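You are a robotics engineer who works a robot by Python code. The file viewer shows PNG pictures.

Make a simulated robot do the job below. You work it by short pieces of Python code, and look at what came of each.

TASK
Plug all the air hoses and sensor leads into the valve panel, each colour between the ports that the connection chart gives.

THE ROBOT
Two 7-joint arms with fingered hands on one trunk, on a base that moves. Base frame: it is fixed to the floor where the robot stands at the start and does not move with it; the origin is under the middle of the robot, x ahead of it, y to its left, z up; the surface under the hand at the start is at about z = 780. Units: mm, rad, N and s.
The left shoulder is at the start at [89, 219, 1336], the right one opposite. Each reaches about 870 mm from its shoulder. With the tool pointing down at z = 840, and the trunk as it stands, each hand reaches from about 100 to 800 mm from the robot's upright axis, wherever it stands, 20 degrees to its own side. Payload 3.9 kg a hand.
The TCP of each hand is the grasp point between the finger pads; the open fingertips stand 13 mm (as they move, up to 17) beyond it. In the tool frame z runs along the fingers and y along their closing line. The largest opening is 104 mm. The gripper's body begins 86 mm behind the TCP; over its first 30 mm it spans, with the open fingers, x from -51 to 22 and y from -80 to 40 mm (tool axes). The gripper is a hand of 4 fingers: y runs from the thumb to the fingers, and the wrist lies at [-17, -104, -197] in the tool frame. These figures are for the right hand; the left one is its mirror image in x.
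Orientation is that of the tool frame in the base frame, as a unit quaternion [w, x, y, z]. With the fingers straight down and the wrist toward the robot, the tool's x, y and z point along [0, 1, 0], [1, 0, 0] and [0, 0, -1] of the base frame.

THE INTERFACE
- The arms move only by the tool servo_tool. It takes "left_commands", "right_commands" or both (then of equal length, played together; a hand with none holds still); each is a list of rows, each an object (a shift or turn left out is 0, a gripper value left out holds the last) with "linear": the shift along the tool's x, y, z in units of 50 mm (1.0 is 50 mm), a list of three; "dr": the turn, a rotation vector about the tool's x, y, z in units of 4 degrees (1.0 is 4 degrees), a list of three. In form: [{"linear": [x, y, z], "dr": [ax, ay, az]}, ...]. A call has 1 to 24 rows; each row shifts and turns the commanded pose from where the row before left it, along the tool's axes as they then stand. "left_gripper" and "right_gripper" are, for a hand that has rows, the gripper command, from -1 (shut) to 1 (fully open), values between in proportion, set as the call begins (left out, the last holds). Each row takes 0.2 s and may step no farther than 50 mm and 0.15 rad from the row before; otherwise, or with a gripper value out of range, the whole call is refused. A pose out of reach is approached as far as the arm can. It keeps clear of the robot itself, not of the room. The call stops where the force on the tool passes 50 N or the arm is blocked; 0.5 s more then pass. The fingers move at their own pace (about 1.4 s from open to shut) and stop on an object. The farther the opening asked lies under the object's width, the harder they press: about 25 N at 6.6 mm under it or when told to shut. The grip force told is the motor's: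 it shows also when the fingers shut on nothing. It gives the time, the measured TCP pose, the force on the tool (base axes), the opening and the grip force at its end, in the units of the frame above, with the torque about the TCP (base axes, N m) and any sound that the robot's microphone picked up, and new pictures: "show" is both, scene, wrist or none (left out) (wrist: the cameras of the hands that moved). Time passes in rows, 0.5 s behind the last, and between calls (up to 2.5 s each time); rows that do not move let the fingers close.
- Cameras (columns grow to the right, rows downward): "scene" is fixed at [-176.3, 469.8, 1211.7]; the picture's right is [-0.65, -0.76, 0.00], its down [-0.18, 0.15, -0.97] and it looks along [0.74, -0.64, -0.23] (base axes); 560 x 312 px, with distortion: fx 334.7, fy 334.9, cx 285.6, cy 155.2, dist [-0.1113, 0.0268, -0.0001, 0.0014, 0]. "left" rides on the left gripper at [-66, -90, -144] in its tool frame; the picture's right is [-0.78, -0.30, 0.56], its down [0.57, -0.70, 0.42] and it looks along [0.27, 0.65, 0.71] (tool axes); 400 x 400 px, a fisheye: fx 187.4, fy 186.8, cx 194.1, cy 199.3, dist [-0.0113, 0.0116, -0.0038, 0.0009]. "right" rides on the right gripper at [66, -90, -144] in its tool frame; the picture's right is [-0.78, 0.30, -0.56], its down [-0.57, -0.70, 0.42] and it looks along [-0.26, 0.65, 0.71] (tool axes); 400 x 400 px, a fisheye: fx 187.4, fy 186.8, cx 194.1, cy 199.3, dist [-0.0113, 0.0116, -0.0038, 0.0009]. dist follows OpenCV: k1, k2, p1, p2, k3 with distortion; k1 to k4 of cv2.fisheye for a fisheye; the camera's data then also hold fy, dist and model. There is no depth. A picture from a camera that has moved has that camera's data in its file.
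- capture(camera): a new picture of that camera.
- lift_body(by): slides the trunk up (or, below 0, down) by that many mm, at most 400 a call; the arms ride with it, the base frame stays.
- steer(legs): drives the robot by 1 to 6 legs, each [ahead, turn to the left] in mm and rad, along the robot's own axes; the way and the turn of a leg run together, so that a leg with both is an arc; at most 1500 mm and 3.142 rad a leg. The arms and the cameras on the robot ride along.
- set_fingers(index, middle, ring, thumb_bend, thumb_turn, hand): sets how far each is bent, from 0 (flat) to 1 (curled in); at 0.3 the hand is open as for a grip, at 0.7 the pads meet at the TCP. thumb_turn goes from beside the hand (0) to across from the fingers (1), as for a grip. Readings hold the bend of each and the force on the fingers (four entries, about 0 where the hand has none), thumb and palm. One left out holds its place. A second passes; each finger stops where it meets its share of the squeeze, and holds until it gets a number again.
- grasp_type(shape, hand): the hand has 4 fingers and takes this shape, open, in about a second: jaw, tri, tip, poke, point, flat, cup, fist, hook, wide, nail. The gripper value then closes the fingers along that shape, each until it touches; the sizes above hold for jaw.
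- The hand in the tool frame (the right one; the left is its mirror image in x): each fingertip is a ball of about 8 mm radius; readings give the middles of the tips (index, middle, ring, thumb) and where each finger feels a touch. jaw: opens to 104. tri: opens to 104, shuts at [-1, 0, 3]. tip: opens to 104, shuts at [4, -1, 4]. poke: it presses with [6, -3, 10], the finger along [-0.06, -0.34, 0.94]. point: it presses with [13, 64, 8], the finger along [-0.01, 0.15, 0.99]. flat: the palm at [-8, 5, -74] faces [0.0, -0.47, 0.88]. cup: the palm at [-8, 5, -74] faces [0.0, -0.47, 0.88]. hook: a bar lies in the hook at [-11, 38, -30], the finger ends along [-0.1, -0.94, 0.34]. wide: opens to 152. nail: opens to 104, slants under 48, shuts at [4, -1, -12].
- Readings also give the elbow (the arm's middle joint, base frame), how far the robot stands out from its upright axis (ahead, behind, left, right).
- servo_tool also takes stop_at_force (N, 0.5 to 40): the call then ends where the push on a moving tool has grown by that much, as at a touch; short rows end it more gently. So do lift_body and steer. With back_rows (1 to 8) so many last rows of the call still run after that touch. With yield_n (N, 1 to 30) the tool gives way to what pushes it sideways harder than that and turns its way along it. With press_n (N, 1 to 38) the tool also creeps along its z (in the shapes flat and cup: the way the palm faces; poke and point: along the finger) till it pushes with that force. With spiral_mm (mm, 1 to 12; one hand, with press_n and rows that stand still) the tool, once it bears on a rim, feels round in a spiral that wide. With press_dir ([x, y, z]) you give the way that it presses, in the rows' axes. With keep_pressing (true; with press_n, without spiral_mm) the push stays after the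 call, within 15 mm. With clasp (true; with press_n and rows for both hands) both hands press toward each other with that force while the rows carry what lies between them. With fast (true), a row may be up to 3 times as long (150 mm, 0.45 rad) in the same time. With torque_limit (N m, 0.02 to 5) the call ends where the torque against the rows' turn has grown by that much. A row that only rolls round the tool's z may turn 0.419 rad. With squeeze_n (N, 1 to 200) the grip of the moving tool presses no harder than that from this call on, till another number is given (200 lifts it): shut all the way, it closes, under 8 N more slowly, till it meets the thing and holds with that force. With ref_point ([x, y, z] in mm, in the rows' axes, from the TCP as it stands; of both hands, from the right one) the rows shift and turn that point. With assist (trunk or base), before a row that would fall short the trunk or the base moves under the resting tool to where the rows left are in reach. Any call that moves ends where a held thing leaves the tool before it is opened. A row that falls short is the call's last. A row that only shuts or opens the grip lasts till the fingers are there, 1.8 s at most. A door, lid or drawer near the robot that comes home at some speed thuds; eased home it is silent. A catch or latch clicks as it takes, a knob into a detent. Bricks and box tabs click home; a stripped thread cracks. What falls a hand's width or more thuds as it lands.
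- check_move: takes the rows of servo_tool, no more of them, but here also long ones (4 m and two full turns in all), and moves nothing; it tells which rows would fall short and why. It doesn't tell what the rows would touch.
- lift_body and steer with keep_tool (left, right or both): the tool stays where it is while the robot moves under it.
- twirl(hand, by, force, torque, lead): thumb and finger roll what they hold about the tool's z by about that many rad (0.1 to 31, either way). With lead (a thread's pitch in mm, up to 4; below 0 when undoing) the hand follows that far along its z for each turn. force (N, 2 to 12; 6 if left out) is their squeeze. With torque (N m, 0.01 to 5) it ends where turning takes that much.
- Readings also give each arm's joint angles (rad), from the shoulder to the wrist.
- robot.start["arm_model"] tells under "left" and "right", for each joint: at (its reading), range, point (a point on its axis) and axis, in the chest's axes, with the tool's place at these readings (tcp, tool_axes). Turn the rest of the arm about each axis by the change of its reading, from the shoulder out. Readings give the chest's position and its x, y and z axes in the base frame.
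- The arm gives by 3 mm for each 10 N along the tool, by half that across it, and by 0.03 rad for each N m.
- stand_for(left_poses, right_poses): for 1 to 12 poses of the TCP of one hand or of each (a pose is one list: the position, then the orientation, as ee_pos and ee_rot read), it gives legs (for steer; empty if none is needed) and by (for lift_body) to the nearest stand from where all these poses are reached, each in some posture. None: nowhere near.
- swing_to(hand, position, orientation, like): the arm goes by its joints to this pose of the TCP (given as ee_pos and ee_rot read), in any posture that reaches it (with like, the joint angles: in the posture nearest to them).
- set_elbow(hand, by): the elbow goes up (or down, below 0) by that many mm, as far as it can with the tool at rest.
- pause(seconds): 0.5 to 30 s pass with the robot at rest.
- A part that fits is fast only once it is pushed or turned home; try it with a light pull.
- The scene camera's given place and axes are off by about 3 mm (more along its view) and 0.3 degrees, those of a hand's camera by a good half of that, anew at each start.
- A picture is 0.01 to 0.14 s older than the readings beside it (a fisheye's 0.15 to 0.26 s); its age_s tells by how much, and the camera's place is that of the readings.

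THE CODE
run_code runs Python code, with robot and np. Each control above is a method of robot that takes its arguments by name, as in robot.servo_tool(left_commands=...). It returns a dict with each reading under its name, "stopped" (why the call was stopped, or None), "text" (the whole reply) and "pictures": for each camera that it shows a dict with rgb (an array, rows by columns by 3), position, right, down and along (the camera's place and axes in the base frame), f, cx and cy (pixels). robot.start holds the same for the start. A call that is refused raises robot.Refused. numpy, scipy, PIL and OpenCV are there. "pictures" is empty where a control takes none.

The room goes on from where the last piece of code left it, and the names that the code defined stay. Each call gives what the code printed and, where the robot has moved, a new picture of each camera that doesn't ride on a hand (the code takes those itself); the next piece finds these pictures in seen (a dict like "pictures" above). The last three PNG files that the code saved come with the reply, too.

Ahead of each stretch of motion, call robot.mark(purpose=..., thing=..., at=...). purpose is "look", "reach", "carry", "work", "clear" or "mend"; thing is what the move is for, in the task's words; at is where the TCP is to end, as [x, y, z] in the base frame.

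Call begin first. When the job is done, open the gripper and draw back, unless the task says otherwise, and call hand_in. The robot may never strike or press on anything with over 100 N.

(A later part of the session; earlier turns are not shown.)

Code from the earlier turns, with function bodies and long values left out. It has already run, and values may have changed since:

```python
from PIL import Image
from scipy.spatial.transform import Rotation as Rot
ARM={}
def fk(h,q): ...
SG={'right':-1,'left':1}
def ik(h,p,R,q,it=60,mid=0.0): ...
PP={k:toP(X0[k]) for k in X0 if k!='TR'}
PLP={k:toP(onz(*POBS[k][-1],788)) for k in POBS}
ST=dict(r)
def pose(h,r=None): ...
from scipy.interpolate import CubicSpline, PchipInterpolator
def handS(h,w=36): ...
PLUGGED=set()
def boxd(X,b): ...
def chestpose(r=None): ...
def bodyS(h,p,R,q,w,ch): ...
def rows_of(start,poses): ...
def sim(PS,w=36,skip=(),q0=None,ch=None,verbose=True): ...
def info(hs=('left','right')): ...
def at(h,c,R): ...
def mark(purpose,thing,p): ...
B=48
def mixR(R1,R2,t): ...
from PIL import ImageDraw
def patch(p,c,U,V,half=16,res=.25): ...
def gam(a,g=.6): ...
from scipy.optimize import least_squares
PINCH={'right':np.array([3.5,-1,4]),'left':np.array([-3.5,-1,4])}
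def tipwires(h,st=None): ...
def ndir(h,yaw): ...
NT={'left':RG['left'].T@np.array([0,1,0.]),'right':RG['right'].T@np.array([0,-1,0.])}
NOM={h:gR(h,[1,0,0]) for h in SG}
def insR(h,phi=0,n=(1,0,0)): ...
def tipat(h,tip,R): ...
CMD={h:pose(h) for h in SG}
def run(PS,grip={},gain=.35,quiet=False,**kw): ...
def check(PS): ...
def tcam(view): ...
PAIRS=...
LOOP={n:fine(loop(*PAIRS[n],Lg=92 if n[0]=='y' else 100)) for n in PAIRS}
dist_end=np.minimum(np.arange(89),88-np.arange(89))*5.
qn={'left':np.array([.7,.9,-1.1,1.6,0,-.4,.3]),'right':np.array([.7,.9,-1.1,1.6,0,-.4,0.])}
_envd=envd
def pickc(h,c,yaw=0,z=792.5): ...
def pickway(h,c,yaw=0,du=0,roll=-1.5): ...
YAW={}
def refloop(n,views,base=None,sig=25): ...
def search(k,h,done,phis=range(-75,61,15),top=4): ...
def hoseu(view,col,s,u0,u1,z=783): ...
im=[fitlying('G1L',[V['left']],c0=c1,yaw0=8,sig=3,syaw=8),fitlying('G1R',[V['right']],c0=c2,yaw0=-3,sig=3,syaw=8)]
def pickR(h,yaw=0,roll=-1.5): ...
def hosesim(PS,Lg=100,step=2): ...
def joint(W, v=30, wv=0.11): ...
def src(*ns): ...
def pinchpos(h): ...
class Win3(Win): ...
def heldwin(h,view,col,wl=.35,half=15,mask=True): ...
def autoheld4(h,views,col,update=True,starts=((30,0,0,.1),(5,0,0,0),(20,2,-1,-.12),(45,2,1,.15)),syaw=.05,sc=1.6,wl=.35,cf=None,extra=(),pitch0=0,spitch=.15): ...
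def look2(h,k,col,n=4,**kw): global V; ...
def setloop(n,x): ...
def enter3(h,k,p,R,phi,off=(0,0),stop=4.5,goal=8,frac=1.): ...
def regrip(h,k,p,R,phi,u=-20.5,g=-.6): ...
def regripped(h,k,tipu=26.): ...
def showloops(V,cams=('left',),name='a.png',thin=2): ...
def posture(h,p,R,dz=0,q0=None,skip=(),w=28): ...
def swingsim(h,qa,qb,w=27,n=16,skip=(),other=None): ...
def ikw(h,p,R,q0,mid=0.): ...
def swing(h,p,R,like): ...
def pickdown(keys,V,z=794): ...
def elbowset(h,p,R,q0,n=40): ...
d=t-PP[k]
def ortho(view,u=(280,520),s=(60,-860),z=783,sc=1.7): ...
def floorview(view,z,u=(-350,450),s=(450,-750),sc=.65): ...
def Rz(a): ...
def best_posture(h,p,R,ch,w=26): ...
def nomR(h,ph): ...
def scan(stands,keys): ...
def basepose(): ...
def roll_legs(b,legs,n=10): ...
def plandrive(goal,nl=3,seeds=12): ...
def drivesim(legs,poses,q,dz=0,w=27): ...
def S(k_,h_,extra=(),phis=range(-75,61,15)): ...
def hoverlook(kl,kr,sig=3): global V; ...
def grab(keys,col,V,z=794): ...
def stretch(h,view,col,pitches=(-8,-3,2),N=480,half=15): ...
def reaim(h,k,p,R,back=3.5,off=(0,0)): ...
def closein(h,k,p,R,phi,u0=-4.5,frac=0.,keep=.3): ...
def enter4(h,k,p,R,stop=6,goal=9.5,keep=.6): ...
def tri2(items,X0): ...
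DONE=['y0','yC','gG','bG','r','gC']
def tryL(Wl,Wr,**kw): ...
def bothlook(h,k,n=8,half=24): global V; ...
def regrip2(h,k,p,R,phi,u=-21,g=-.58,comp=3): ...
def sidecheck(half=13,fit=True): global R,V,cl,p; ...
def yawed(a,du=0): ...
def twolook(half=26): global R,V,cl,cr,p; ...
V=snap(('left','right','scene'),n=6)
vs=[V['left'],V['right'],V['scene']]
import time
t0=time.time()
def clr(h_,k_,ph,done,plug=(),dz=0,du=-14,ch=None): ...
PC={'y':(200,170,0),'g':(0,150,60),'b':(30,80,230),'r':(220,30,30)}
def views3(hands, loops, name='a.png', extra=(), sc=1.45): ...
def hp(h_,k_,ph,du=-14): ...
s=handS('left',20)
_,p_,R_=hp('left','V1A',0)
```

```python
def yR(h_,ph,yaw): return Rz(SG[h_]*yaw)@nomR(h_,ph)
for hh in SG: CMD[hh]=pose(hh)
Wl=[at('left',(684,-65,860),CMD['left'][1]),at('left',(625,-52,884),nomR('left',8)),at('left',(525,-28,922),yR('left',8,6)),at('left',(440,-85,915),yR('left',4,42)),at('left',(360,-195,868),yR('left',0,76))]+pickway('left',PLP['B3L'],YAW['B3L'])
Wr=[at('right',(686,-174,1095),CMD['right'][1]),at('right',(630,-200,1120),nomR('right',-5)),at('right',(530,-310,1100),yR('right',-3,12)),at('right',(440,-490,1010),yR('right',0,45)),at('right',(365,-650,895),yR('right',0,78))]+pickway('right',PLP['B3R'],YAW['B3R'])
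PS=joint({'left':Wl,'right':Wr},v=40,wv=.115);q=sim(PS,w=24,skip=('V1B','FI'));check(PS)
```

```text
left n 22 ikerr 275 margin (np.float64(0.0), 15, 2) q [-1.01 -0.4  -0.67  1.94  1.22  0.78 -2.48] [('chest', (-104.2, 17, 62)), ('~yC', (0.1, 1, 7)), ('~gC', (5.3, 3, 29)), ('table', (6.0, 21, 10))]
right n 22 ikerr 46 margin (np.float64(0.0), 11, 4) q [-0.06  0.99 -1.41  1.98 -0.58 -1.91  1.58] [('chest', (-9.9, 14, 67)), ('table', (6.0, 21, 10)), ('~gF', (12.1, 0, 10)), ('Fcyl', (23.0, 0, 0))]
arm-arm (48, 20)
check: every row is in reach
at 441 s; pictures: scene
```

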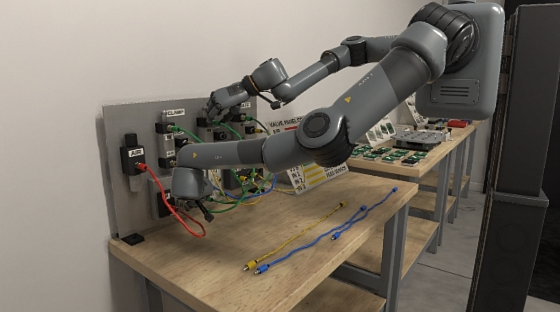

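```python
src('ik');print(ARM['left']['rng'].round(2).tolist())
def qtrace(h_,P_,q0=None,mid=0,dz=0,step=1):
    ch=chestpose();ch=(ch[0]+[0,0,dz],ch[1]);q=np.array(ST[h_+'_joint angles'] if q0 is None else q0)
    for i,(p_,R_) in enumerate(P_):
        q,e,mg,_=ik(h_,ch[1].T@(p_-ch[0]),ch[1].T@R_,q,it=40,mid=mid)
        X,rad,nh=bodyS(h_,p_,R_,q,24,ch);Xc=(X-ch[0])@ch[1];dc=boxd(Xc,[-120,125,-150,150,-225,100])-rad;dc[nh:nh+3]=999
        if i%step==0 or i==len(P_)-1: print(i,(p_+R_@PINCH[h_]).round(),q.round(2),'e%.0f m%.2f ch%d'%(e,mg,dc.min()))
    return q
qtrace('left',PS['left']);print();qtrace('left',PS['left'][::-1],[-.04,.16,-1.05,1.74,2.07,1.75,-2.44],step=2);print();qtrace('right',PS['right'],step=2)
```

```text
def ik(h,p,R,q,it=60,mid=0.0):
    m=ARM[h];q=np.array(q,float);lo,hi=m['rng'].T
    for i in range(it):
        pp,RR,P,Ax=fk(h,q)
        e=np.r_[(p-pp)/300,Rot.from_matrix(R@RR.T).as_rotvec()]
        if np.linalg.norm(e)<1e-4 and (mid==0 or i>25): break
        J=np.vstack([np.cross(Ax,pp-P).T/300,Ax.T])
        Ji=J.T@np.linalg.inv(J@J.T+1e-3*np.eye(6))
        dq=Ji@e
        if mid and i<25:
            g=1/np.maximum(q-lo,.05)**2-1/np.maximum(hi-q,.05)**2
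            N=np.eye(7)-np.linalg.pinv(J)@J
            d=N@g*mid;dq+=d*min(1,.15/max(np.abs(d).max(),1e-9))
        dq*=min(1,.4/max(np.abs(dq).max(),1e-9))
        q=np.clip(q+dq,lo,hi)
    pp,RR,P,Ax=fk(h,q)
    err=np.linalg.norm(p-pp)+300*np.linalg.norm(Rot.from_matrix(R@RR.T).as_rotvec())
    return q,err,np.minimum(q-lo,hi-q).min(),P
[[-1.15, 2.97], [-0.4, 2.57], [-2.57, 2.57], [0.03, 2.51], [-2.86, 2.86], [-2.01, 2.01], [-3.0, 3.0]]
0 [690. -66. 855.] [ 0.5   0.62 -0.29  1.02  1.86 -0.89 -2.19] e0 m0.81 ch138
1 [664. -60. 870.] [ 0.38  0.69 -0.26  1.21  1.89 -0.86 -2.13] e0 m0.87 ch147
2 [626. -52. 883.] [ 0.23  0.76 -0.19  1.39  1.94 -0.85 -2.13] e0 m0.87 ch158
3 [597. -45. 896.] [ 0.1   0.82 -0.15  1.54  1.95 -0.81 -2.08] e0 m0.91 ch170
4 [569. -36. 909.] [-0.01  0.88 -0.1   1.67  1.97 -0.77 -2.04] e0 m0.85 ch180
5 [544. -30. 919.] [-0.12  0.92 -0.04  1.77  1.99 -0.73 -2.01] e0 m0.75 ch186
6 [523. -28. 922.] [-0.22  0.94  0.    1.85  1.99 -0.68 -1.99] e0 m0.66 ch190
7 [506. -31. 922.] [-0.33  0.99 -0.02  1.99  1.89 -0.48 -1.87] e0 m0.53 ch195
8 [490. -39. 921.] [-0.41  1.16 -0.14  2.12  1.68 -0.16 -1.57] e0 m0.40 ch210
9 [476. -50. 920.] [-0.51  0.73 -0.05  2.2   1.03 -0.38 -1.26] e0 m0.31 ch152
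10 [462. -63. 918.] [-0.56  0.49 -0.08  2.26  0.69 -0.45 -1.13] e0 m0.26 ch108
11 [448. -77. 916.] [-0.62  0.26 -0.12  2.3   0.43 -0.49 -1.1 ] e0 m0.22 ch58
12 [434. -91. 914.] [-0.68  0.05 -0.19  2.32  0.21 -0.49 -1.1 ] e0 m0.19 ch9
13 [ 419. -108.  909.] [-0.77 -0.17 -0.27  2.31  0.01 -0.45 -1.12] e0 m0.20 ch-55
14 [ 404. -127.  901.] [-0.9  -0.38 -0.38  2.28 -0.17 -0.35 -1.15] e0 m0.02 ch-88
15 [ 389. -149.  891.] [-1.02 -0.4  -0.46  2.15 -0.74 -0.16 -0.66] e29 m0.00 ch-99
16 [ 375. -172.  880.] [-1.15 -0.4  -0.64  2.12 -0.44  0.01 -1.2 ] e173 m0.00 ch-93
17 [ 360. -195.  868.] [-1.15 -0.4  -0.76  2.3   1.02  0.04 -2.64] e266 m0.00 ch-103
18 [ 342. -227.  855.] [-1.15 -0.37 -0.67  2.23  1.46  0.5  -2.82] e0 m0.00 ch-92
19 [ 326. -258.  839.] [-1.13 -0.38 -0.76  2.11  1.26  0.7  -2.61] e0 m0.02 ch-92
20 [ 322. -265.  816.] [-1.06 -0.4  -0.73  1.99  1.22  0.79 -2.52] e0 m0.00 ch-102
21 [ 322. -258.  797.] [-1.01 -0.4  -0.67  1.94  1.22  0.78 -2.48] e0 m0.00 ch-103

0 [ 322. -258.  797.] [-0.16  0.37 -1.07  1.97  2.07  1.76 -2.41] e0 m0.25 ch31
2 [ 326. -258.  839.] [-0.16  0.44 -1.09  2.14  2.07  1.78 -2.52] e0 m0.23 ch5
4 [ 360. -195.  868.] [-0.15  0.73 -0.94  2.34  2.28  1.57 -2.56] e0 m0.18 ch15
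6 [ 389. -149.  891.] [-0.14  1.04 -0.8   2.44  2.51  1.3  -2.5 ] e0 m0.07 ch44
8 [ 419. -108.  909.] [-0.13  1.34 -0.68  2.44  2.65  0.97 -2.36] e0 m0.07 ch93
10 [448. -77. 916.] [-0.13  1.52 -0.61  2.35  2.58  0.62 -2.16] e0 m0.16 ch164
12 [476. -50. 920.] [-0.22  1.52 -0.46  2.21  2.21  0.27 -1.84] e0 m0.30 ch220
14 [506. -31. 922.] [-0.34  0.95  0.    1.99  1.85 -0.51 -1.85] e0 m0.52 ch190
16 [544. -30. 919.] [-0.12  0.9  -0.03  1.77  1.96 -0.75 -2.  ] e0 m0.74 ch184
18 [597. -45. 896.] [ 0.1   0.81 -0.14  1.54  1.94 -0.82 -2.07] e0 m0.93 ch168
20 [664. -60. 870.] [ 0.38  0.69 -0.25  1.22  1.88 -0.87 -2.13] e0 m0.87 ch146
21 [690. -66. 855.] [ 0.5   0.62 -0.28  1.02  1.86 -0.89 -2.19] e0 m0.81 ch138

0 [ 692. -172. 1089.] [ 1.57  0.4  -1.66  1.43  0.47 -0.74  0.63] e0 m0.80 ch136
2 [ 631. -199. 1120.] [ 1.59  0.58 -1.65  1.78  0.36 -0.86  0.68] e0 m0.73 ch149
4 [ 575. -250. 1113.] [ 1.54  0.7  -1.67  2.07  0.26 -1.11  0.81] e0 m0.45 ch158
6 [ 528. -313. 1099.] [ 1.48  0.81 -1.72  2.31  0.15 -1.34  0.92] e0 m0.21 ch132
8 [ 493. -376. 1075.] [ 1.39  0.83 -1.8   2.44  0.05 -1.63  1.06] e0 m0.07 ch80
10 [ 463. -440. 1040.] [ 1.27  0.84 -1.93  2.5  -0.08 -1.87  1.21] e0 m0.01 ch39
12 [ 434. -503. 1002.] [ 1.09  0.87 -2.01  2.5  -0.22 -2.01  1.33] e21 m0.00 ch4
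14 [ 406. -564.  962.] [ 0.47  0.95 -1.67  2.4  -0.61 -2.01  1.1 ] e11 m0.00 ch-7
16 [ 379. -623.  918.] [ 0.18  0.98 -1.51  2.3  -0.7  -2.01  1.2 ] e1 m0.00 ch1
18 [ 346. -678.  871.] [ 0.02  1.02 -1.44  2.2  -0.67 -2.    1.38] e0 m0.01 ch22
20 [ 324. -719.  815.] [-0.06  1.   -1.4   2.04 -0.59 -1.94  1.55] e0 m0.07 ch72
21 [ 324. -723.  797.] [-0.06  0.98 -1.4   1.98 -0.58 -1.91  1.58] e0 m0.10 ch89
at 441 s; pictures: none, as the robot has not moved
```

```python
def qpose(h_,q):
    ch=chestpose();pp,RR,_,_=fk(h_,np.array(q,float));return (ch[0]+ch[1]@pp,ch[1]@RR)
def qof(h_,pR,q0,mid=0):
    ch=chestpose();return ik(h_,ch[1].T@(pR[0]-ch[0]),ch[1].T@pR[1],q0,it=60,mid=mid)[0]
def jmid(h_,A,qa,B_,qb,ts,bump=(0,0,0)):
    qa=qof(h_,A,qa);qb=qof(h_,B_,qb);out=[]
    for t in ts:
        p_,R_=qpose(h_,qa+(qb-qa)*t);out.append((p_+np.array(bump)*np.sin(np.pi*t),R_))
    return out
pl=pickway('left',PLP['B3L'],YAW['B3L']);pr=pickway('right',PLP['B3R'],YAW['B3R'])
A=at('left',(530,-30,920),yR('left',8,4));Wl=[at('left',(684,-65,860),CMD['left'][1]),at('left',(625,-52,884),nomR('left',8)),A]+jmid('left',A,[-.22,.94,0,1.85,1.99,-.68,-1.99],pl[0],[-.16,.44,-1.09,2.14,2.07,1.78,-2.52],(.25,.5,.75))+pl
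A2=at('right',(570,-265,1110),yR('right',-4,6));Wr=[at('right',(686,-174,1095),CMD['right'][1]),at('right',(635,-200,1120),nomR('right',-5)),A2]+jmid('right',A2,[1.54,.7,-1.67,2.07,.26,-1.11,.81],pr[0],[.5,1.15,-1.95,2.15,-.2,-1.9,1.9],(.25,.5,.75))+pr
for a,b in zip(Wl,Wr): print((a[0]+a[1]@PINCH['left']).round(),(b[0]+b[1]@PINCH['right']).round())
PS=joint({'left':Wl,'right':Wr},v=40,wv=.115);q=sim(PS,w=24,skip=('V1B','FI'));check(PS)
qtrace('left',PS['left'],step=2);qtrace('right',PS['right'],step=3)
```

```text
[684. -65. 860.] [ 686. -174. 1095.]
[625. -52. 884.] [ 635. -200. 1120.]
[530. -30. 920.] [ 570. -265. 1110.]
[565. -91. 879.] [ 577. -374. 1002.]
[ 542. -144.  845.] [ 533. -491.  905.]
[ 457. -201.  821.] [ 443. -606.  839.]
[ 322. -266.  825.] [ 324. -715.  825.]
[ 322. -258.  797.] [ 324. -723.  797.]
left n 23 ikerr 0 margin (np.float64(0.44), 21, 7) q [-0.42  0.22 -0.91  1.98  1.85  1.51 -2.51] [('~gC', (-10.7, 9, 37)), ('~bG', (-10.5, 11, 3)), ('~gF', (-9.3, 9, 6)), ('~yC', (0.0, 1, 7))]
right n 23 ikerr 36 margin (np.float64(0.0), 19, 6) q [ 0.29  1.03 -1.79  2.03 -0.32 -2.01  1.82] [('~y0', (-7.3, 10, 1)), ('table', (6.0, 22, 10)), ('~gF', (12.1, 0, 10)), ('Fcyl', (23.2, 0, 0))]
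arm-arm (48, 21)
check: every row is in reach
0 [690. -66. 855.] [ 0.5   0.62 -0.29  1.03  1.86 -0.89 -2.19] e0 m0.81 ch138
2 [624. -52. 884.] [ 0.22  0.76 -0.19  1.4   1.94 -0.85 -2.13] e0 m0.87 ch159
4 [539. -32. 917.] [-0.13  0.92 -0.03  1.76  2.01 -0.76 -2.04] e0 m0.75 ch186
6 [541. -44. 911.] [-0.21  0.86 -0.05  1.85  1.95 -0.55 -2.01] e0 m0.66 ch179
8 [564. -83. 884.] [-0.19  0.74 -0.22  1.87  1.8  -0.22 -1.97] e0 m0.64 ch158
10 [ 561. -112.  865.] [-0.05  0.93 -0.59  1.91  1.98  0.34 -1.98] e0 m0.60 ch180
12 [ 547. -137.  848.] [-0.07  0.79 -0.65  1.93  2.06  0.59 -2.15] e0 m0.58 ch147
14 [ 520. -164.  834.] [-0.11  0.65 -0.69  1.95  2.09  0.81 -2.3 ] e0 m0.56 ch109
16 [ 472. -192.  822.] [-0.19  0.5  -0.75  1.98  2.03  1.04 -2.38] e0 m0.53 ch68
18 [ 405. -228.  822.] [-0.31  0.37 -0.83  2.05  1.94  1.27 -2.48] e0 m0.47 ch31
20 [ 330. -263.  825.] [-0.42  0.26 -0.94  2.07  1.83  1.49 -2.55] e0 m0.44 ch13
22 [ 322. -258.  797.] [-0.42  0.22 -0.91  1.98  1.85  1.51 -2.51] e0 m0.49 ch27
0 [ 691. -172. 1089.] [ 1.57  0.4  -1.66  1.43  0.47 -0.74  0.63] e0 m0.80 ch136
3 [ 602. -223. 1118.] [ 1.57  0.65 -1.66  1.93  0.31 -0.98  0.74] e0 m0.58 ch154
6 [ 572. -303. 1083.] [ 1.46  0.78 -1.69  2.15  0.2  -1.22  0.91] e0 m0.36 ch166
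9 [ 576. -388.  989.] [ 1.26  0.83 -1.77  2.12  0.09 -1.35  1.15] e0 m0.40 ch171
12 [ 541. -476.  916.] [ 1.08  0.89 -1.84  2.13  0.01 -1.53  1.37] e0 m0.39 ch133
15 [ 483. -562.  858.] [ 0.9   0.93 -1.92  2.13 -0.06 -1.71  1.58] e0 m0.30 ch95
18 [ 395. -649.  834.] [ 0.71  1.   -1.99  2.18 -0.13 -1.94  1.79] e0 m0.07 ch64
21 [ 324. -719.  818.] [ 0.25  1.06 -1.74  2.1  -0.35 -2.01  1.77] e22 m0.00 ch69
22 [ 324. -723.  797.] [ 0.24  1.03 -1.74  2.02 -0.35 -2.01  1.79] e0 m0.00 ch89
at 441 s; pictures: scene
```

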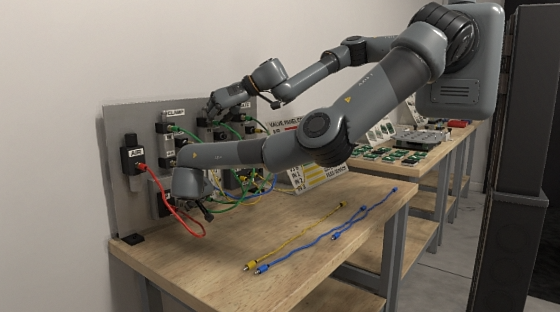

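```python
from scipy.spatial import cKDTree
def oR(h_,ph,yaw=0,pit=0): return Rz(SG[h_]*yaw)@Rot.from_euler('y',pit,degrees=True).as_matrix()@nomR(h_,ph)
def wayopt(h_,k_,ph,start,done,w=14,held=True,du=-38,m=8,nmid=3,init=None,seed=0,wrot=1.,skip=()):
    # start: (pinch,phi,yaw); returns waypoints up to the pose before the port
    s=handS(h_,w);S3,rad=s[:,:3],s[:,3]
    if held:
        n_=nomR(h_,0).T@np.array([1.,0,0]);S3=np.vstack([S3]+[PINCH[h_]+n_*t for t in (24,14,4,-8,-20)]);rad=np.r_[rad,4,7,7,7,4]
    L=np.vstack([LOOP[n] for n in done]);wt=np.tile((60/(dist_end+30))**.75,len(done));tree=cKDTree(L)
    a=np.r_[start[0],start[1],start[2],0];b=np.r_[PP[k_]+[du,0,0],ph,0,0];ts=np.linspace(0,1,nmid+2)**.8;tt=np.linspace(0,1,22)
    base=a+(b-a)*ts[:,None];sc=np.array([20,20,20,8,8,6.])
    def P_(x): Q=base.copy();Q[1:-1]+=x.reshape(-1,6)*sc;return Q
    def pens(x):
        Q=PchipInterpolator(ts,P_(x),axis=0)(tt);Xs=[]
        for q_ in Q: R_=oR(h_,*q_[3:]);Xs.append((S3-PINCH[h_])@R_.T+q_[:3])
        X=np.vstack(Xs);rr=np.tile(rad,len(Q));d,i=tree.query(X);d=d-rr-3
        hard=np.min(list(_envd(X,rr,(k_,)+tuple(skip)).values()),axis=0)
        return Q,d,i,hard
    def f(x):
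        Q,d,i,hard=pens(x)
        return np.r_[(np.maximum(m-d,0)*wt[i]).reshape(len(Q),-1).max(1)*.6,np.maximum(9-hard,0).reshape(len(Q),-1).max(1),(np.diff(Q,2,axis=0)/[3,3,3,1.5,1.5,1.2]).ravel()*.7,(x.reshape(-1,6)[:,3:]*.8*wrot).ravel(),x*.15]
    rg=np.random.default_rng(seed);best=None
    for j in range(4):
        x0=(np.tile(rg.normal(size=6)*[.5,1,1,.7,.5,.5],nmid)*(j>0)) if init is None else ((np.array(init,float)-base[1:-1])/sc).ravel()+rg.normal(size=6*nmid)*.3*(j>0)
        s_=least_squares(f,x0,diff_step=None,max_nfev=25,x_scale=1)
        if best is None or s_.cost<best.cost: best=s_
    Q,d,i,hard=pens(best.x);d2=d.reshape(len(Q),-1);i2=i.reshape(len(Q),-1)
    print(k_,h_,'cost %.0f'%best.cost,P_(best.x).round().astype(int).tolist(),'hard %.0f'%hard.min(),[(t,done[i2[t,d2[t].argmin()]//len(dist_end)],int(d2[t].argmin()),round(d2[t].min())) for t in range(len(Q)) if d2[t].min()<3])
    return P_(best.x)
def wp(h_,q_): return at(h_,q_[:3],oR(h_,*q_[3:]))
t0=time.time()
QR=wayopt('right','V3A',-15,((450,-290,960),-10,10),DONE)
QL=wayopt('left','CO',30,((440,-60,950),15,15),DONE);print(time.time()-t0)
```

```text
V3A right cost 3 [[450, -290, 960, -10, 10, 0], [544, -250, 955, -11, 6, 0], [605, -238, 936, -11, 3, 0], [647, -221, 912, -12, 1, 0], [675, -189, 891, -15, 0, 0]] hard 24 [(21, 'gF', 48, 1)]
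CO left cost 1 [[440, -60, 950, 15, 15, 0], [516, -35, 951, 20, 10, 0], [573, -23, 955, 24, 6, 0], [626, -20, 964, 27, 3, 0], [675, -26, 978, 30, 0, 0]] hard 24 []
32.783021450042725
at 441 s; pictures: none, as the robot has not moved
```

```python
Wl=[at('left',(684,-65,860),CMD['left'][1]),at('left',(625,-52,884),nomR('left',8)),at('left',(530,-30,915),yR('left',8,6)),at('left',(478,-85,885),yR('left',4,42)),at('left',(405,-185,850),yR('left',0,76))]+pl
Wr=[at('right',(686,-174,1095),CMD['right'][1]),at('right',(635,-200,1120),nomR('right',-5)),at('right',(560,-290,1090),yR('right',-3,10)),at('right',(480,-470,975),yR('right',0,45)),at('right',(395,-640,870),yR('right',0,78))]+pr
PS=joint({'left':Wl,'right':Wr},v=40,wv=.115);q=sim(PS,w=24,skip=('V1B','FI'));check(PS)
CL=[at('left',(328,-270,835),pl[1][1]),at('left',(375,-215,890),yR('left',5,62))]+[wp('left',x) for x in QL]
CR=[at('right',(329,-708,835),pr[1][1]),at('right',(395,-560,890),yR('right',-3,58))]+[wp('right',x) for x in QR]
def checkW(W): 
    t=robot.check_move(**{h_+'_commands':rows_of(CMD[h_],W[h_]) for h_ in W})['text'].split('\n');print('; '.join(x for x in t if 'fingertips' not in x))
checkW({'left':Wl+CL,'right':Wr+CR})
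qtrace('left',PS['left'],step=2,mid=.01);qtrace('right',PS['right'],step=3,mid=.01)
```

```text
left n 22 ikerr 232 margin (np.float64(0.0), 14, 2) q [-1.   -0.38 -0.67  1.95  1.24  0.8  -2.49] [('chest', (-103.5, 18, 58)), ('~yC', (0.1, 1, 7)), ('table', (6.0, 21, 10)), ('~gC', (6.6, 3, 29))]
right n 22 ikerr 26 margin (np.float64(0.0), 13, 6) q [ 0.04  1.01 -1.51  1.99 -0.51 -1.94  1.64] [('table', (6.0, 21, 10)), ('~gF', (12.1, 0, 10)), ('Fcyl', (23.1, 0, 0)), ('chest', (36.1, 13, 67))]
arm-arm (48, 20)
check: every row is in reach
every row is in reach
0 [690. -66. 855.] [ 0.49  0.59 -0.23  1.03  1.8  -0.91 -2.18] e0 m0.82 ch134
2 [625. -52. 884.] [ 0.2   0.67 -0.09  1.4   1.82 -0.92 -2.1 ] e0 m0.90 ch145
4 [556. -35. 909.] [-0.08  0.75  0.03  1.72  1.81 -0.86 -1.98] e0 m0.79 ch162
6 [519. -32. 914.] [-0.27  0.77  0.06  1.93  1.71 -0.69 -1.84] e0 m0.59 ch165
8 [502. -48. 905.] [-0.39  0.84 -0.15  2.09  1.12 -0.29 -1.26] e0 m0.42 ch172
10 [487. -72. 891.] [-0.47  0.5  -0.22  2.1   0.28 -0.33 -0.76] e0 m0.41 ch110
12 [468. -98. 879.] [-0.54  0.25 -0.3   2.04 -0.42 -0.34 -0.3 ] e0 m0.47 ch55
14 [ 445. -132.  867.] [-0.52  0.32 -0.47  1.96 -1.07 -0.59  0.43] e0 m0.55 ch66
16 [ 416. -172.  854.] [-0.38  0.42 -0.76  1.91 -1.15 -1.08  0.7 ] e0 m0.61 ch68
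18 [ 362. -229.  841.] [-0.38  0.31 -0.95  1.81 -1.27 -1.38  0.81] e0 m0.62 ch57
20 [ 322. -265.  817.] [-0.43  0.16 -0.99  1.66 -1.37 -1.5   0.93] e0 m0.51 ch27
21 [ 322. -258.  797.] [-0.41  0.18 -0.98  1.6  -1.35 -1.48  0.98] e0 m0.52 ch30
0 [ 692. -172. 1089.] [ 1.49  0.39 -1.57  1.42  0.45 -0.78  0.54] e0 m0.79 ch137
3 [ 608. -224. 1116.] [ 1.3   0.59 -1.41  1.9   0.25 -1.07  0.49] e0 m0.62 ch152
6 [ 546. -316. 1077.] [ 0.9   0.65 -1.31  2.19 -0.08 -1.4   0.49] e0 m0.33 ch137
9 [ 506. -408. 1017.] [ 0.17  0.42 -1.06  2.19 -0.68 -1.42  0.23] e0 m0.33 ch29
12 [ 466. -501.  956.] [-0.26  0.37 -0.92  2.15 -1.05 -1.3   0.38] e0 m0.37 ch6
15 [ 423. -594.  898.] [-0.46  0.43 -0.81  2.08 -1.18 -1.35  0.69] e0 m0.44 ch33
18 [ 357. -679.  852.] [-0.63  0.52 -0.73  2.03 -1.19 -1.44  0.97] e0 m0.48 ch45
21 [ 324. -723.  797.] [-0.64  0.56 -0.72  1.88 -1.12 -1.46  1.18] e0 m0.51 ch89
at 441 s; pictures: scene
```

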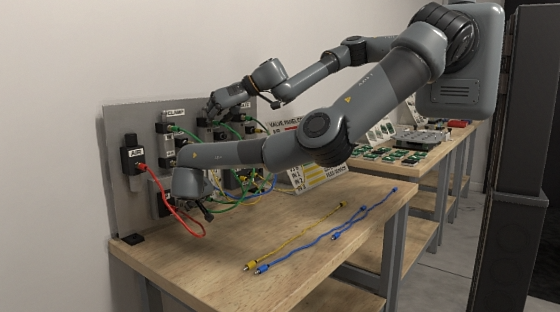

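```python
def hov(h_,key,back=22,z=824): return at(h_,pickc(h_,PLP[key],YAW[key],z)-back*ndir(h_,YAW[key]),pickR(h_,YAW[key]))
Wl[-2:]=[hov('left','B3L',12)];Wr[-2:]=[hov('right','B3R',18)]
PS=joint({'left':Wl,'right':Wr},v=38,wv=.11);print(len(PS['left']));q=sim(PS,w=24,skip=('V1B','FI'));t=check(PS)
if 'every row' in t:
    mark('reach','blue hose plugs on the bench',Wr[-1][0])
    r=run(PS,grip={'left':-.53,'right':-.53});info();print({k_:v_ for k_,v_ in ST.items() if 'elbow' in k_})
    hoverlook('B3L','B3R')
```

```text
22
left n 22 ikerr 249 margin (np.float64(0.0), 14, 2) q [-1.04 -0.36 -0.76  2.01  1.26  0.84 -2.55] [('chest', (-101.5, 19, 58)), ('~yC', (0.2, 1, 7)), ('~gC', (5.9, 3, 29)), ('~gF', (10.9, 0, 10))]
right n 22 ikerr 24 margin (np.float64(0.0), 14, 6) q [ 0.02  0.99 -1.47  2.07 -0.54 -2.01  1.57] [('~gF', (12.1, 0, 10)), ('Fcyl', (23.2, 0, 0)), ('table', (33.0, 21, 10)), ('chest', (35.5, 14, 67))]
arm-arm (28, 21)
check: every row is in reach
left end err [ 1.  -0.4 -1.4] [-0.11  0.02 -0.13]
right end err [-1.5  2.   0.5] [-0.24 -0.12  0.26]
left pinch [ 322.7 -270.7  822.6] F [0.  1.1 0.1] w 24.4 gf 0.1 tips [-8.7, 19.0, 4.1] [-0.5, -20.5, 2.9] ff [0.0, 0.0, 0.0, 0.1, 0.1, 0.1] q [-0.2   0.34 -1.07  2.04  2.01  1.78 -2.5 ]
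right pinch [ 322.2 -703.   824.5] F [ 0.8  0.3 -0.5] w 22.8 gf 0.1 tips [8.4, 18.7, 4.1] [-0.5, -21.0, 2.8] ff [0.1, 0.1, 0.1, 0.0, 0.0, 0.0] q [-0.2   0.92 -1.25  2.04 -0.72 -1.92  1.41]
{'left_elbow': [50.8, -122.7, 1012.0], 'right_elbow': [306.6, -804.1, 1097.4]}
B3L [ 322.  -253.   786.7] moved [ 0.2  2.8 -0.2] yaw -1.1 cost 330
B3R [ 324.5 -727.9  786.6] moved [ 1.  -2.4 -0.3] yaw 0.7 cost 73
at 447 s; pictures: scene, a.png, b.png
```

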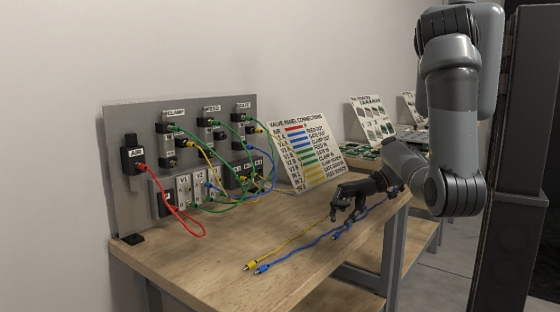

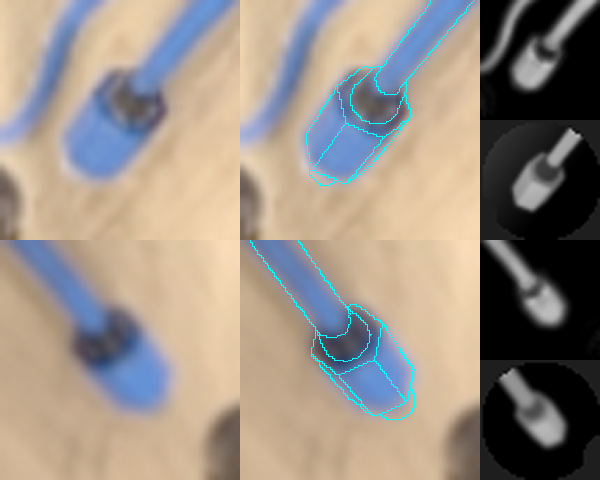

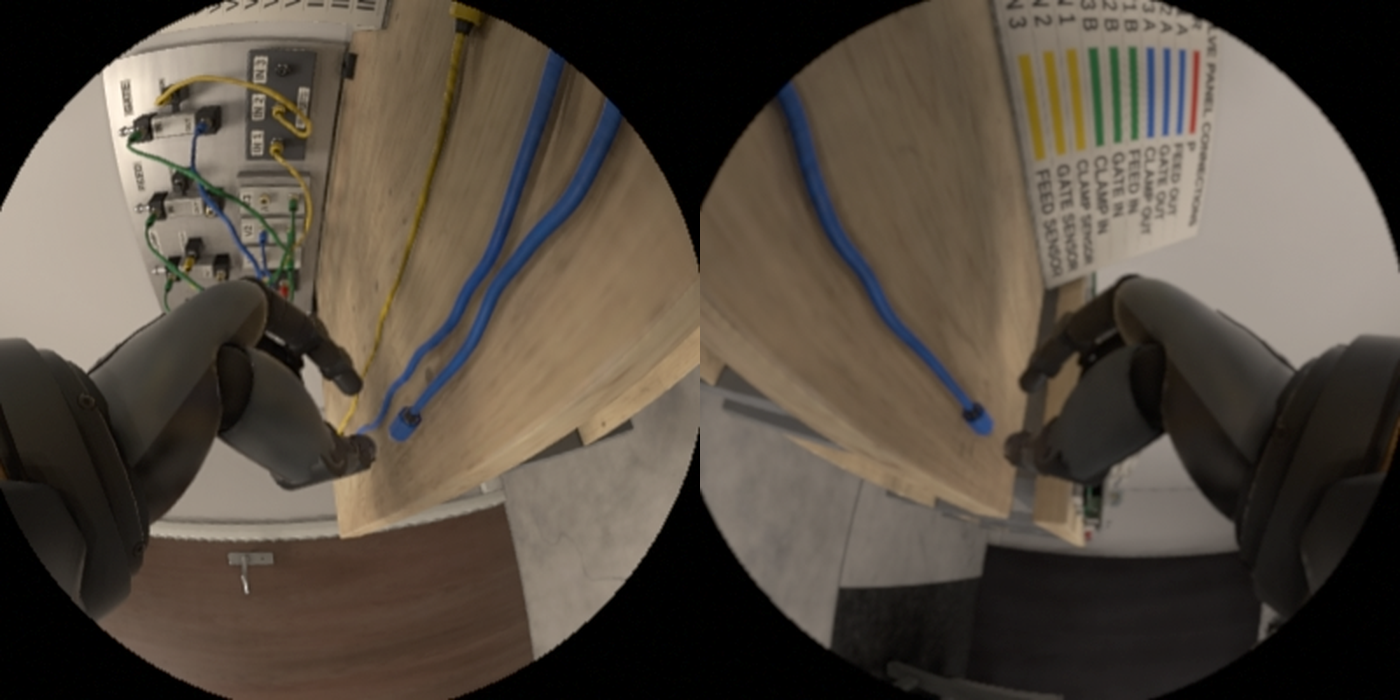

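```python
for s_ in (-230,-240,-250,-260,-270,-280,-300,-330): print(s_,hoseu(V['left'],'B',s_,334,385))
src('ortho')
a=patch(tcam(V['left']),np.array([340,-265,783.]),[0,-1,0],[-1,0,0],60,.2)
im=Image.fromarray(gam(a.astype(float),.8));d=ImageDraw.Draw(im)
for u_ in range(290,400,10): y=(400-u_)/.2;d.line([(0,y),(20,y)],fill='red');d.text((22,y-5),str(u_),fill='red')
im.save('c.png');print(np.round(tipwires('left'),1),(pose('left')[0]+pose('left')[1]@PINCH['left']).round(1))
```

```text
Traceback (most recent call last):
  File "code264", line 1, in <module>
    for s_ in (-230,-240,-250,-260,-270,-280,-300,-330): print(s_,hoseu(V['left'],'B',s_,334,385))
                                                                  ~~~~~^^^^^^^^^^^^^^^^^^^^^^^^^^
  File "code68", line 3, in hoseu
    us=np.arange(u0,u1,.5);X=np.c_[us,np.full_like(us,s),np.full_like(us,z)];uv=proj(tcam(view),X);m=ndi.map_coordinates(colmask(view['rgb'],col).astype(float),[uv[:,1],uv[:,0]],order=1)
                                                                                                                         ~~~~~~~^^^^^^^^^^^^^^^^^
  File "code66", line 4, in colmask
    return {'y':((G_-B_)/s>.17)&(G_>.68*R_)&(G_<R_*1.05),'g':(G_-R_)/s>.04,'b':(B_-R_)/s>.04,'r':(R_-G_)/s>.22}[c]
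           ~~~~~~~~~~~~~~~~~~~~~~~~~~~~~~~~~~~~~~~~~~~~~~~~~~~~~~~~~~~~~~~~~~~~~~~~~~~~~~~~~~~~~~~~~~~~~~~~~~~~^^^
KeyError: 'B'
at 447 s; pictures: none, as the robot has not moved
```

```python
for s_ in (-230,-240,-250,-260,-270,-280,-300,-330): print(s_,hoseu(V['left'],'b',s_,336,385))
a=patch(tcam(V['left']),np.array([340,-265,783.]),[0,-1,0],[-1,0,0],60,.2)
im=Image.fromarray(gam(a.astype(float),.8));d=ImageDraw.Draw(im)
for u_ in range(290,400,10): y=(400-u_)/.2;d.line([(0,y),(20,y)],fill='red');d.text((22,y-5),str(u_),fill='red')
im.save('c.png');print(np.round(tipwires('left'),1),(pose('left')[0]+pose('left')[1]@PINCH['left']).round(1))
```

```text
-230 353.3
-240 354.9
-250 354.9
-260 352.2
-270 351.0
-280 350.9
-300 348.1
-330 340.2
[[ 343.3 -270.6  822.2]
 [ 303.  -271.8  822.4]] [ 322.7 -270.7  822.6]
at 447 s; pictures: c.png
```

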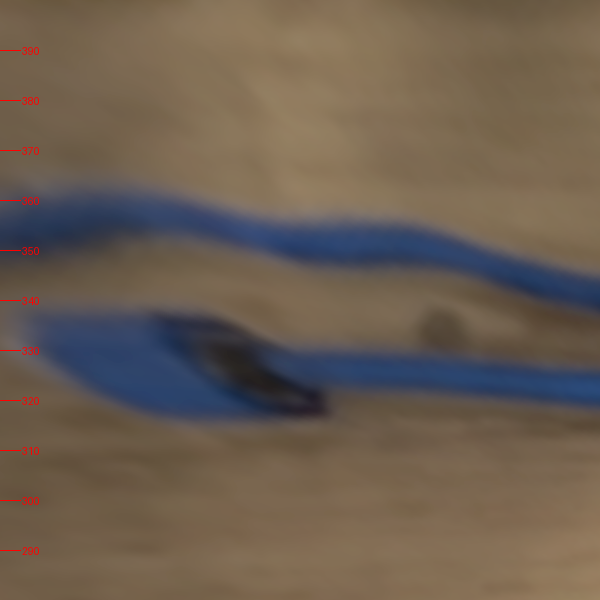

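```python
PLP['B3L'][1]=-254.3;PLP['B3R'][1]=-727;YAW['B3L']=-.3;YAW['B3R']=.2
mark('reach','blue hose plugs on the bench',at('right',pickc('right',PLP['B3R'],0,789),pickR('right'))[0])
ok=grab(['B3L','B3R'],'B',V)
```

```text
left end err [ 1.   0.6 -1.4] [-0.17  0.06  0.  ]
right end err [-2.9 -1.4  1.4] [ 0.06  0.17 -0.38]
B3L [ 322.2 -252.   787.1] moved [0.2 2.3 0.2] yaw 3.1 cost 367
left lat [-0.2  1.4]
B3R [ 324.9 -730.1  786.6] moved [ 0.4 -3.1 -0.3] yaw 0.5 cost 137
right lat [ 2.4 -0.4]
>> stopped in row 5 (right hand): the force on the tool changed by as much as was asked; the commanded pose now lies on the row's line, as far along as the tool got
right pinch [ 325.9 -726.8  790.3] F [ 0.1 -0.5  0.9] w 23.1 gf 0.0 tips [8.4, 18.7, 4.1] [-0.5, -21.0, 2.8] ff [0.1, 0.0, 0.0, 0.0, 0.7, 0.1] q [-0.25  0.91 -1.18  1.93 -0.72 -1.79  1.46]
[[346.1, -727.3, 789.9], [305.4, -725.9, 790.9]]
>> stopped in row 5 (left hand): the force on the tool changed by as much as was asked; the commanded pose now lies on the row's line, as far along as the tool got
left pinch [ 323.  -255.7  789.6] F [0.6 0.6 1.3] w 24.3 gf 0.1 tips [-8.7, 19.0, 4.1] [-0.5, -20.5, 2.9] ff [0.0, 0.1, 0.0, 0.0, 0.9, 0.1] q [-0.26  0.32 -1.    1.96  2.    1.66 -2.44]
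[[343.6, -255.3, 789.1], [303.2, -257.1, 789.5]]
left pinch [ 322.6 -255.2  790. ] F [-0.8 -1.4  0.4] w 11.1 gf 11.1 tips [-7.6, 10.3, 4.2] [1.3, -14.3, 1.7] ff [11.1, 0.0, 0.0, 0.0, 10.0, 0.0] q [-0.26  0.32 -1.    1.96  1.99  1.66 -2.44]
right pinch [ 326.4 -726.1  790.6] F [-0.4  0.9  0.1] w 9.2 gf 11.1 tips [7.9, 11.4, 3.9] [-1.3, -13.3, 1.8] ff [11.7, 0.0, 0.0, 0.0, 10.8, 0.1] q [-0.24  0.91 -1.18  1.93 -0.72 -1.79  1.46]
left touch [[-5.5, 5.6, 4.9], None, None, [-1.4, -9.0, 2.0]]
right touch [[6.6, 6.5, 5.0], None, None, [1.2, -7.9, 3.0]]
left pinch [ 322.7 -255.7  791.3] F [-0.4 -0.1 -0.5] w 11.2 gf 10.7 tips [-7.6, 10.3, 4.2] [1.3, -14.3, 1.7] ff [10.0, 0.0, 0.0, 0.0, 10.0, 0.0] q [-0.26  0.32 -1.    1.96  1.99  1.67 -2.44]
right pinch [ 327.4 -726.1  792.5] F [-0.1 -0.4  0.1] w 9.2 gf 11.2 tips [7.9, 11.4, 3.9] [-1.3, -13.3, 1.8] ff [11.0, 0.0, 0.0, 0.0, 11.0, 0.0] q [-0.25  0.92 -1.18  1.94 -0.72 -1.79  1.45]
left touch [[-6.2, 4.9, 3.4], None, None, [-0.9, -8.5, 2.2]]
right touch [[6.3, 4.7, 4.1], None, None, [1.2, -8.3, 3.1]]
True
left [283] c [ 2.2  1.  -0.6] yaw -4.6 pitch 6.5 roll 41 tip [28.  -1.1  2.3] cost 134 | touch [[-0.8, -6.3, -0.3], [-0.3, 8.0, 1.7]] | alt [(135, [27.1, -0.9, 1.7]), (136, [27.1, -0.6, 1.8]), (137, [27.2, -0.8, 2.1])]
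right [284] c [ 4.8 -0.9 -1.7] yaw 2.3 pitch 2.3 roll 21 tip [30.7  0.1 -0.6] cost 103 | touch [[-0.4, 6.1, -0.9], [0.2, -7.7, 1.0]] | alt [(103, [30.0, 0.1, -0.9]), (103, [30.2, 0.2, -1.1]), (104, [30.0, 0.1, -1.0])]
at 454 s; pictures: scene, a.png, b.png
```

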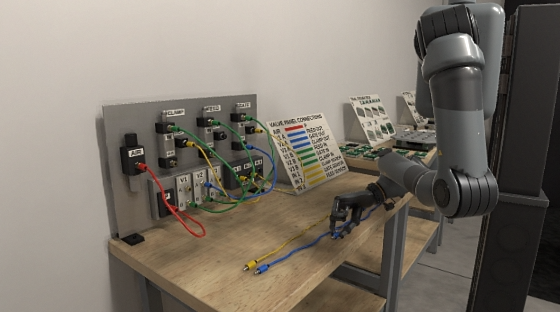

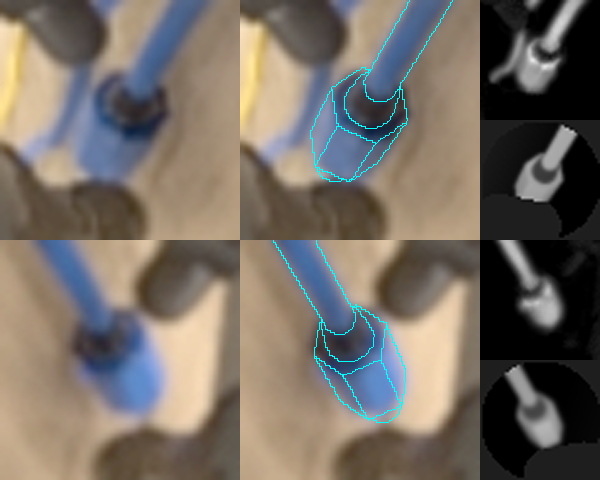

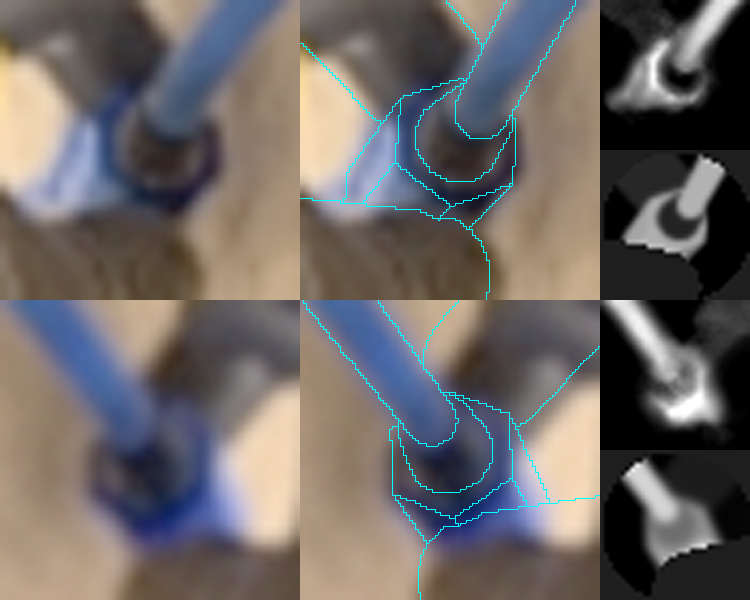

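```python
def lifted(h_,dz,din):
    p_,R_=CMD[h_];return (p_+[3,-SG[h_]*din,dz],R_)
def pre(h_,k_,ph,u=-11): return tipat(h_,PP[k_]+[u,0,0],insR(h_,ph))
def blendR(h_,q_,ph,f):
    Re=insR(h_,ph)@nomR(h_,ph).T;return at(h_,q_[:3],mixR(np.eye(3),Re,f)@oR(h_,*q_[3:]))
QL[0]=[445,-85,965,15,20,0];QL[1]=[516,-38,960,20,10,0];QR[0]=[455,-330,968,-10,16,0]
CL=[lifted('left',42,14),at('left',(362,-232,925),yR('left',5,66))]+[blendR('left',x,30,f) for x,f in zip(QL[:-1],(.2,.5,.8,1))]+[pre('left','CO',30)]
CR=[lifted('right',42,16),at('right',(385,-580,925),yR('right',-3,62))]+[blendR('right',x,-15,f) for x,f in zip(QR[:-1],(.2,.5,.8,1))]+[pre('right','V3A',-15)]
PS=joint({'left':CL,'right':CR},v=30,wv=.10);q=sim(PS,w=12,skip=('CO','V3A'));check(PS);X=hosesim(PS)
qtrace('left',PS['left'],step=2);qtrace('right',PS['right'],step=3)
```

```text
left n 27 ikerr 97 margin (np.float64(0.0), 7, 4) q [ 0.51  0.85 -0.24  1.07  2.29 -1.04 -1.92] [('chest', (-32.0, 4, 65)), ('~gC', (-0.1, 26, 9)), ('table', (17.2, 0, 10)), ('CI', (20.6, 26, 37))]
right n 27 ikerr 0 margin (np.float64(0.13), 3, 6) q [ 0.91  0.06 -1.29  1.01 -0.03 -0.72  0.15] [('~gF', (-6.0, 26, 48)), ('chest', (-5.7, 6, 52)), ('~gG', (9.6, 21, 10)), ('~bG', (10.0, 21, 11))]
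arm-arm (35, 1)
check: left hand would fall short: row 5, 6, 7, 8, 9, 10 (row 5: joint 4, 5 at its end (1 is at the shoulder); short by 13.0 mm and 0.07 rad; another posture of the arm reaches the last pose; with assist the robot looks for a place from which the rows are in reach)
0:d430 low[306, -454, 783] 2:d397 low[290, -483, 782] 4:d365 low[310, -455, 783] 6:d334 low[307, -422, 798] 8:d306 low[302, -388, 809] 10:d284 low[299, -344, 823] 12:d266 low[301, -295, 836] 14:d250 low[311, -248, 846] 16:d236 low[328, -209, 849] 18:d218 low[361, -175, 845] 20:d213 low[405, -151, 840] 22:d218 low[458, -134, 833] 24:d208 low[508, -124, 825] 26:d184 low[535, -109, 819] 26:d184 low[535, -109, 819]
0 [ 324. -262.  808.] [-0.26  0.31 -1.01  2.    1.98  1.69 -2.48] e0 m0.31 ch26
2 [ 330. -268.  855.] [-0.26  0.37 -1.04  2.17  1.97  1.71 -2.6 ] e0 m0.30 ch-5
4 [ 342. -256.  892.] [-0.25  0.51 -1.03  2.35  2.03  1.61 -2.66] e0 m0.17 ch-31
6 [ 357. -239.  919.] [-0.25  0.68 -0.97  2.48  2.15  1.49 -2.68] e0 m0.03 ch-19
8 [ 372. -217.  934.] [-0.25  0.91 -0.85  2.51  2.33  1.3  -2.62] e52 m0.00 ch-6
10 [ 387. -185.  947.] [-0.38  1.15 -0.56  2.51  2.53  0.99 -2.52] e95 m0.00 ch16
12 [ 405. -148.  957.] [-0.59  1.28 -0.2   2.51  2.67  0.59 -2.44] e43 m0.00 ch85
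14 [ 425. -111.  963.] [-0.69  1.36  0.02  2.43  2.59  0.23 -2.23] e0 m0.08 ch163
16 [449. -81. 965.] [-0.63  1.27  0.1   2.25  2.51 -0.14 -2.15] e0 m0.26 ch218
18 [481. -55. 963.] [-0.45  1.24  0.04  2.06  2.51 -0.36 -2.11] e0 m0.35 ch218
20 [522. -36. 959.] [-0.21  1.19 -0.07  1.84  2.5  -0.55 -2.07] e0 m0.36 ch216
22 [575. -23. 955.] [ 0.07  1.1  -0.21  1.57  2.46 -0.73 -2.02] e0 m0.40 ch205
24 [632. -20. 966.] [ 0.35  0.99 -0.29  1.28  2.42 -0.91 -1.96] e0 m0.44 ch188
26 [674. -27. 979.] [ 0.53  0.89 -0.33  1.06  2.38 -1.02 -1.96] e0 m0.48 ch177
0 [ 326. -723.  808.] [-0.25  0.93 -1.18  1.99 -0.73 -1.82  1.42] e0 m0.19 ch78
3 [ 343. -674.  875.] [-0.19  0.96 -1.24  2.2  -0.82 -1.88  1.21] e0 m0.13 ch14
6 [ 378. -599.  918.] [-0.03  0.88 -1.33  2.28 -0.87 -1.84  0.95] e0 m0.17 ch-5
9 [ 402. -518.  942.] [ 0.12  0.75 -1.4   2.27 -0.83 -1.77  0.72] e0 m0.24 ch0
12 [ 421. -428.  959.] [ 0.28  0.59 -1.43  2.21 -0.72 -1.68  0.51] e0 m0.30 ch7
15 [ 447. -346.  968.] [ 0.43  0.47 -1.41  2.12 -0.53 -1.52  0.35] e0 m0.39 ch38
18 [ 500. -276.  963.] [ 0.58  0.35 -1.34  1.91 -0.34 -1.34  0.26] e0 m0.60 ch82
21 [ 579. -243.  946.] [ 0.71  0.31 -1.27  1.66 -0.18 -1.08  0.2 ] e0 m0.72 ch87
24 [ 651. -217.  909.] [ 0.83  0.21 -1.27  1.28 -0.08 -0.81  0.17] e0 m0.61 ch83
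26 [ 671. -187.  893.] [ 0.91  0.06 -1.29  1.01 -0.03 -0.72  0.15] e0 m0.46 ch73
at 454 s; pictures: scene
```

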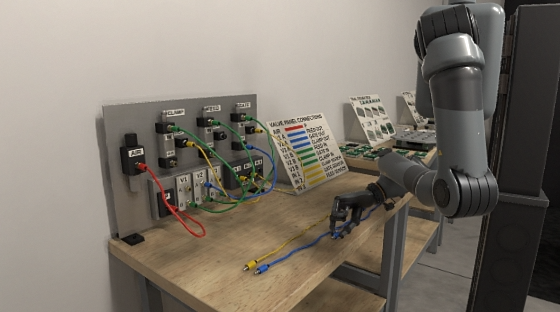

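```python
CL=[lifted('left',40,10),at('left',(395,-240,888),yR('left',3,76)),at('left',(468,-135,935),yR('left',12,42))]+[blendR('left',x,30,f) for x,f in zip([[520,-45,955,20,14,0]]+list(QL[2:-1]),(.5,.8,1))]+[pre('left','CO',30)]
CR=[lifted('right',46,18),at('right',(385,-640,905),yR('right',-2,74)),at('right',(440,-460,965),yR('right',-7,38))]+[blendR('right',x,-15,f) for x,f in zip([[520,-268,962,-11,9,0]]+list(QR[2:-1]),(.5,.8,1))]+[pre('right','V3A',-15)]
PS=joint({'left':CL,'right':CR},v=34,wv=.11);q=sim(PS,w=12,skip=('CO','V3A'));check(PS);X=hosesim(PS)
qtrace('left',PS['left'],step=2);print(NOM['right']@NT['right'],NOM['left']@NT['left'])
views3([('left',*CL[-1]),('right',*CR[-1])],DONE,'a.png',extra=[X,np.array([a+b@PINCH['right'] for a,b in PS['right']]),np.array([a+b@PINCH['left'] for a,b in PS['left']])])
```

```text
left n 24 ikerr 0 margin (np.float64(0.09), 8, 4) q [ 0.52  0.86 -0.27  1.07  2.32 -1.03 -1.93] [('chest', (-7.3, 3, 65)), ('~gC', (-0.1, 23, 9)), ('table', (16.9, 0, 10)), ('CI', (20.6, 23, 37))]
right n 24 ikerr 0 margin (np.float64(0.12), 2, 6) q [ 0.92  0.06 -1.31  1.01 -0.02 -0.72  0.17] [('~gF', (-6.0, 23, 48)), ('chest', (0.9, 8, 66)), ('~bG', (4.7, 18, 10)), ('~gG', (8.9, 18, 10))]
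arm-arm (37, 1)
check: every row is in reach
0:d430 low[309, -512, 783] 2:d399 low[307, -480, 782] 4:d376 low[350, -430, 790] 6:d353 low[353, -392, 808] 8:d335 low[354, -342, 827] 10:d314 low[357, -291, 839] 12:d283 low[362, -240, 841] 14:d247 low[366, -209, 840] 16:d222 low[382, -170, 841] 18:d219 low[421, -149, 839] 20:d216 low[479, -145, 830] 22:d194 low[528, -124, 820] 23:d184 low[535, -109, 819]
0 [ 323. -261.  807.] [-0.26  0.32 -1.01  2.01  1.98  1.69 -2.48] e0 m0.31 ch26
2 [ 340. -262.  853.] [-0.24  0.37 -1.02  2.16  1.99  1.69 -2.6 ] e0 m0.32 ch-2
4 [ 389. -243.  884.] [-0.18  0.48 -0.93  2.27  2.13  1.54 -2.68] e0 m0.25 ch-3
6 [ 420. -216.  905.] [-0.17  0.69 -0.8   2.37  2.34  1.33 -2.67] e0 m0.14 ch29
8 [ 444. -177.  922.] [-0.17  0.97 -0.64  2.43  2.56  1.05 -2.58] e0 m0.09 ch68
10 [ 465. -139.  934.] [-0.2   1.23 -0.51  2.39  2.63  0.72 -2.39] e0 m0.12 ch116
12 [ 483. -107.  943.] [-0.24  1.37 -0.38  2.31  2.6   0.42 -2.19] e0 m0.20 ch178
14 [497. -76. 951.] [-0.34  1.35 -0.2   2.19  2.45  0.08 -2.  ] e0 m0.33 ch225
16 [514. -50. 955.] [-0.3   1.19 -0.07  2.    2.37 -0.32 -1.97] e0 m0.49 ch215
18 [543. -32. 955.] [-0.13  1.11 -0.09  1.77  2.38 -0.6  -1.98] e0 m0.48 ch208
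20 [593. -21. 957.] [ 0.14  1.03 -0.18  1.49  2.37 -0.81 -1.95] e0 m0.49 ch196
22 [659. -23. 973.] [ 0.45  0.9  -0.26  1.15  2.33 -0.99 -1.93] e0 m0.53 ch178
23 [674. -27. 979.] [ 0.52  0.86 -0.27  1.07  2.32 -1.03 -1.93] e0 m0.54 ch174
[0.99842413 0.03963831 0.03972485] [ 0.99039106 -0.08051903  0.11243772]
at 454 s; pictures: scene, a.png
```

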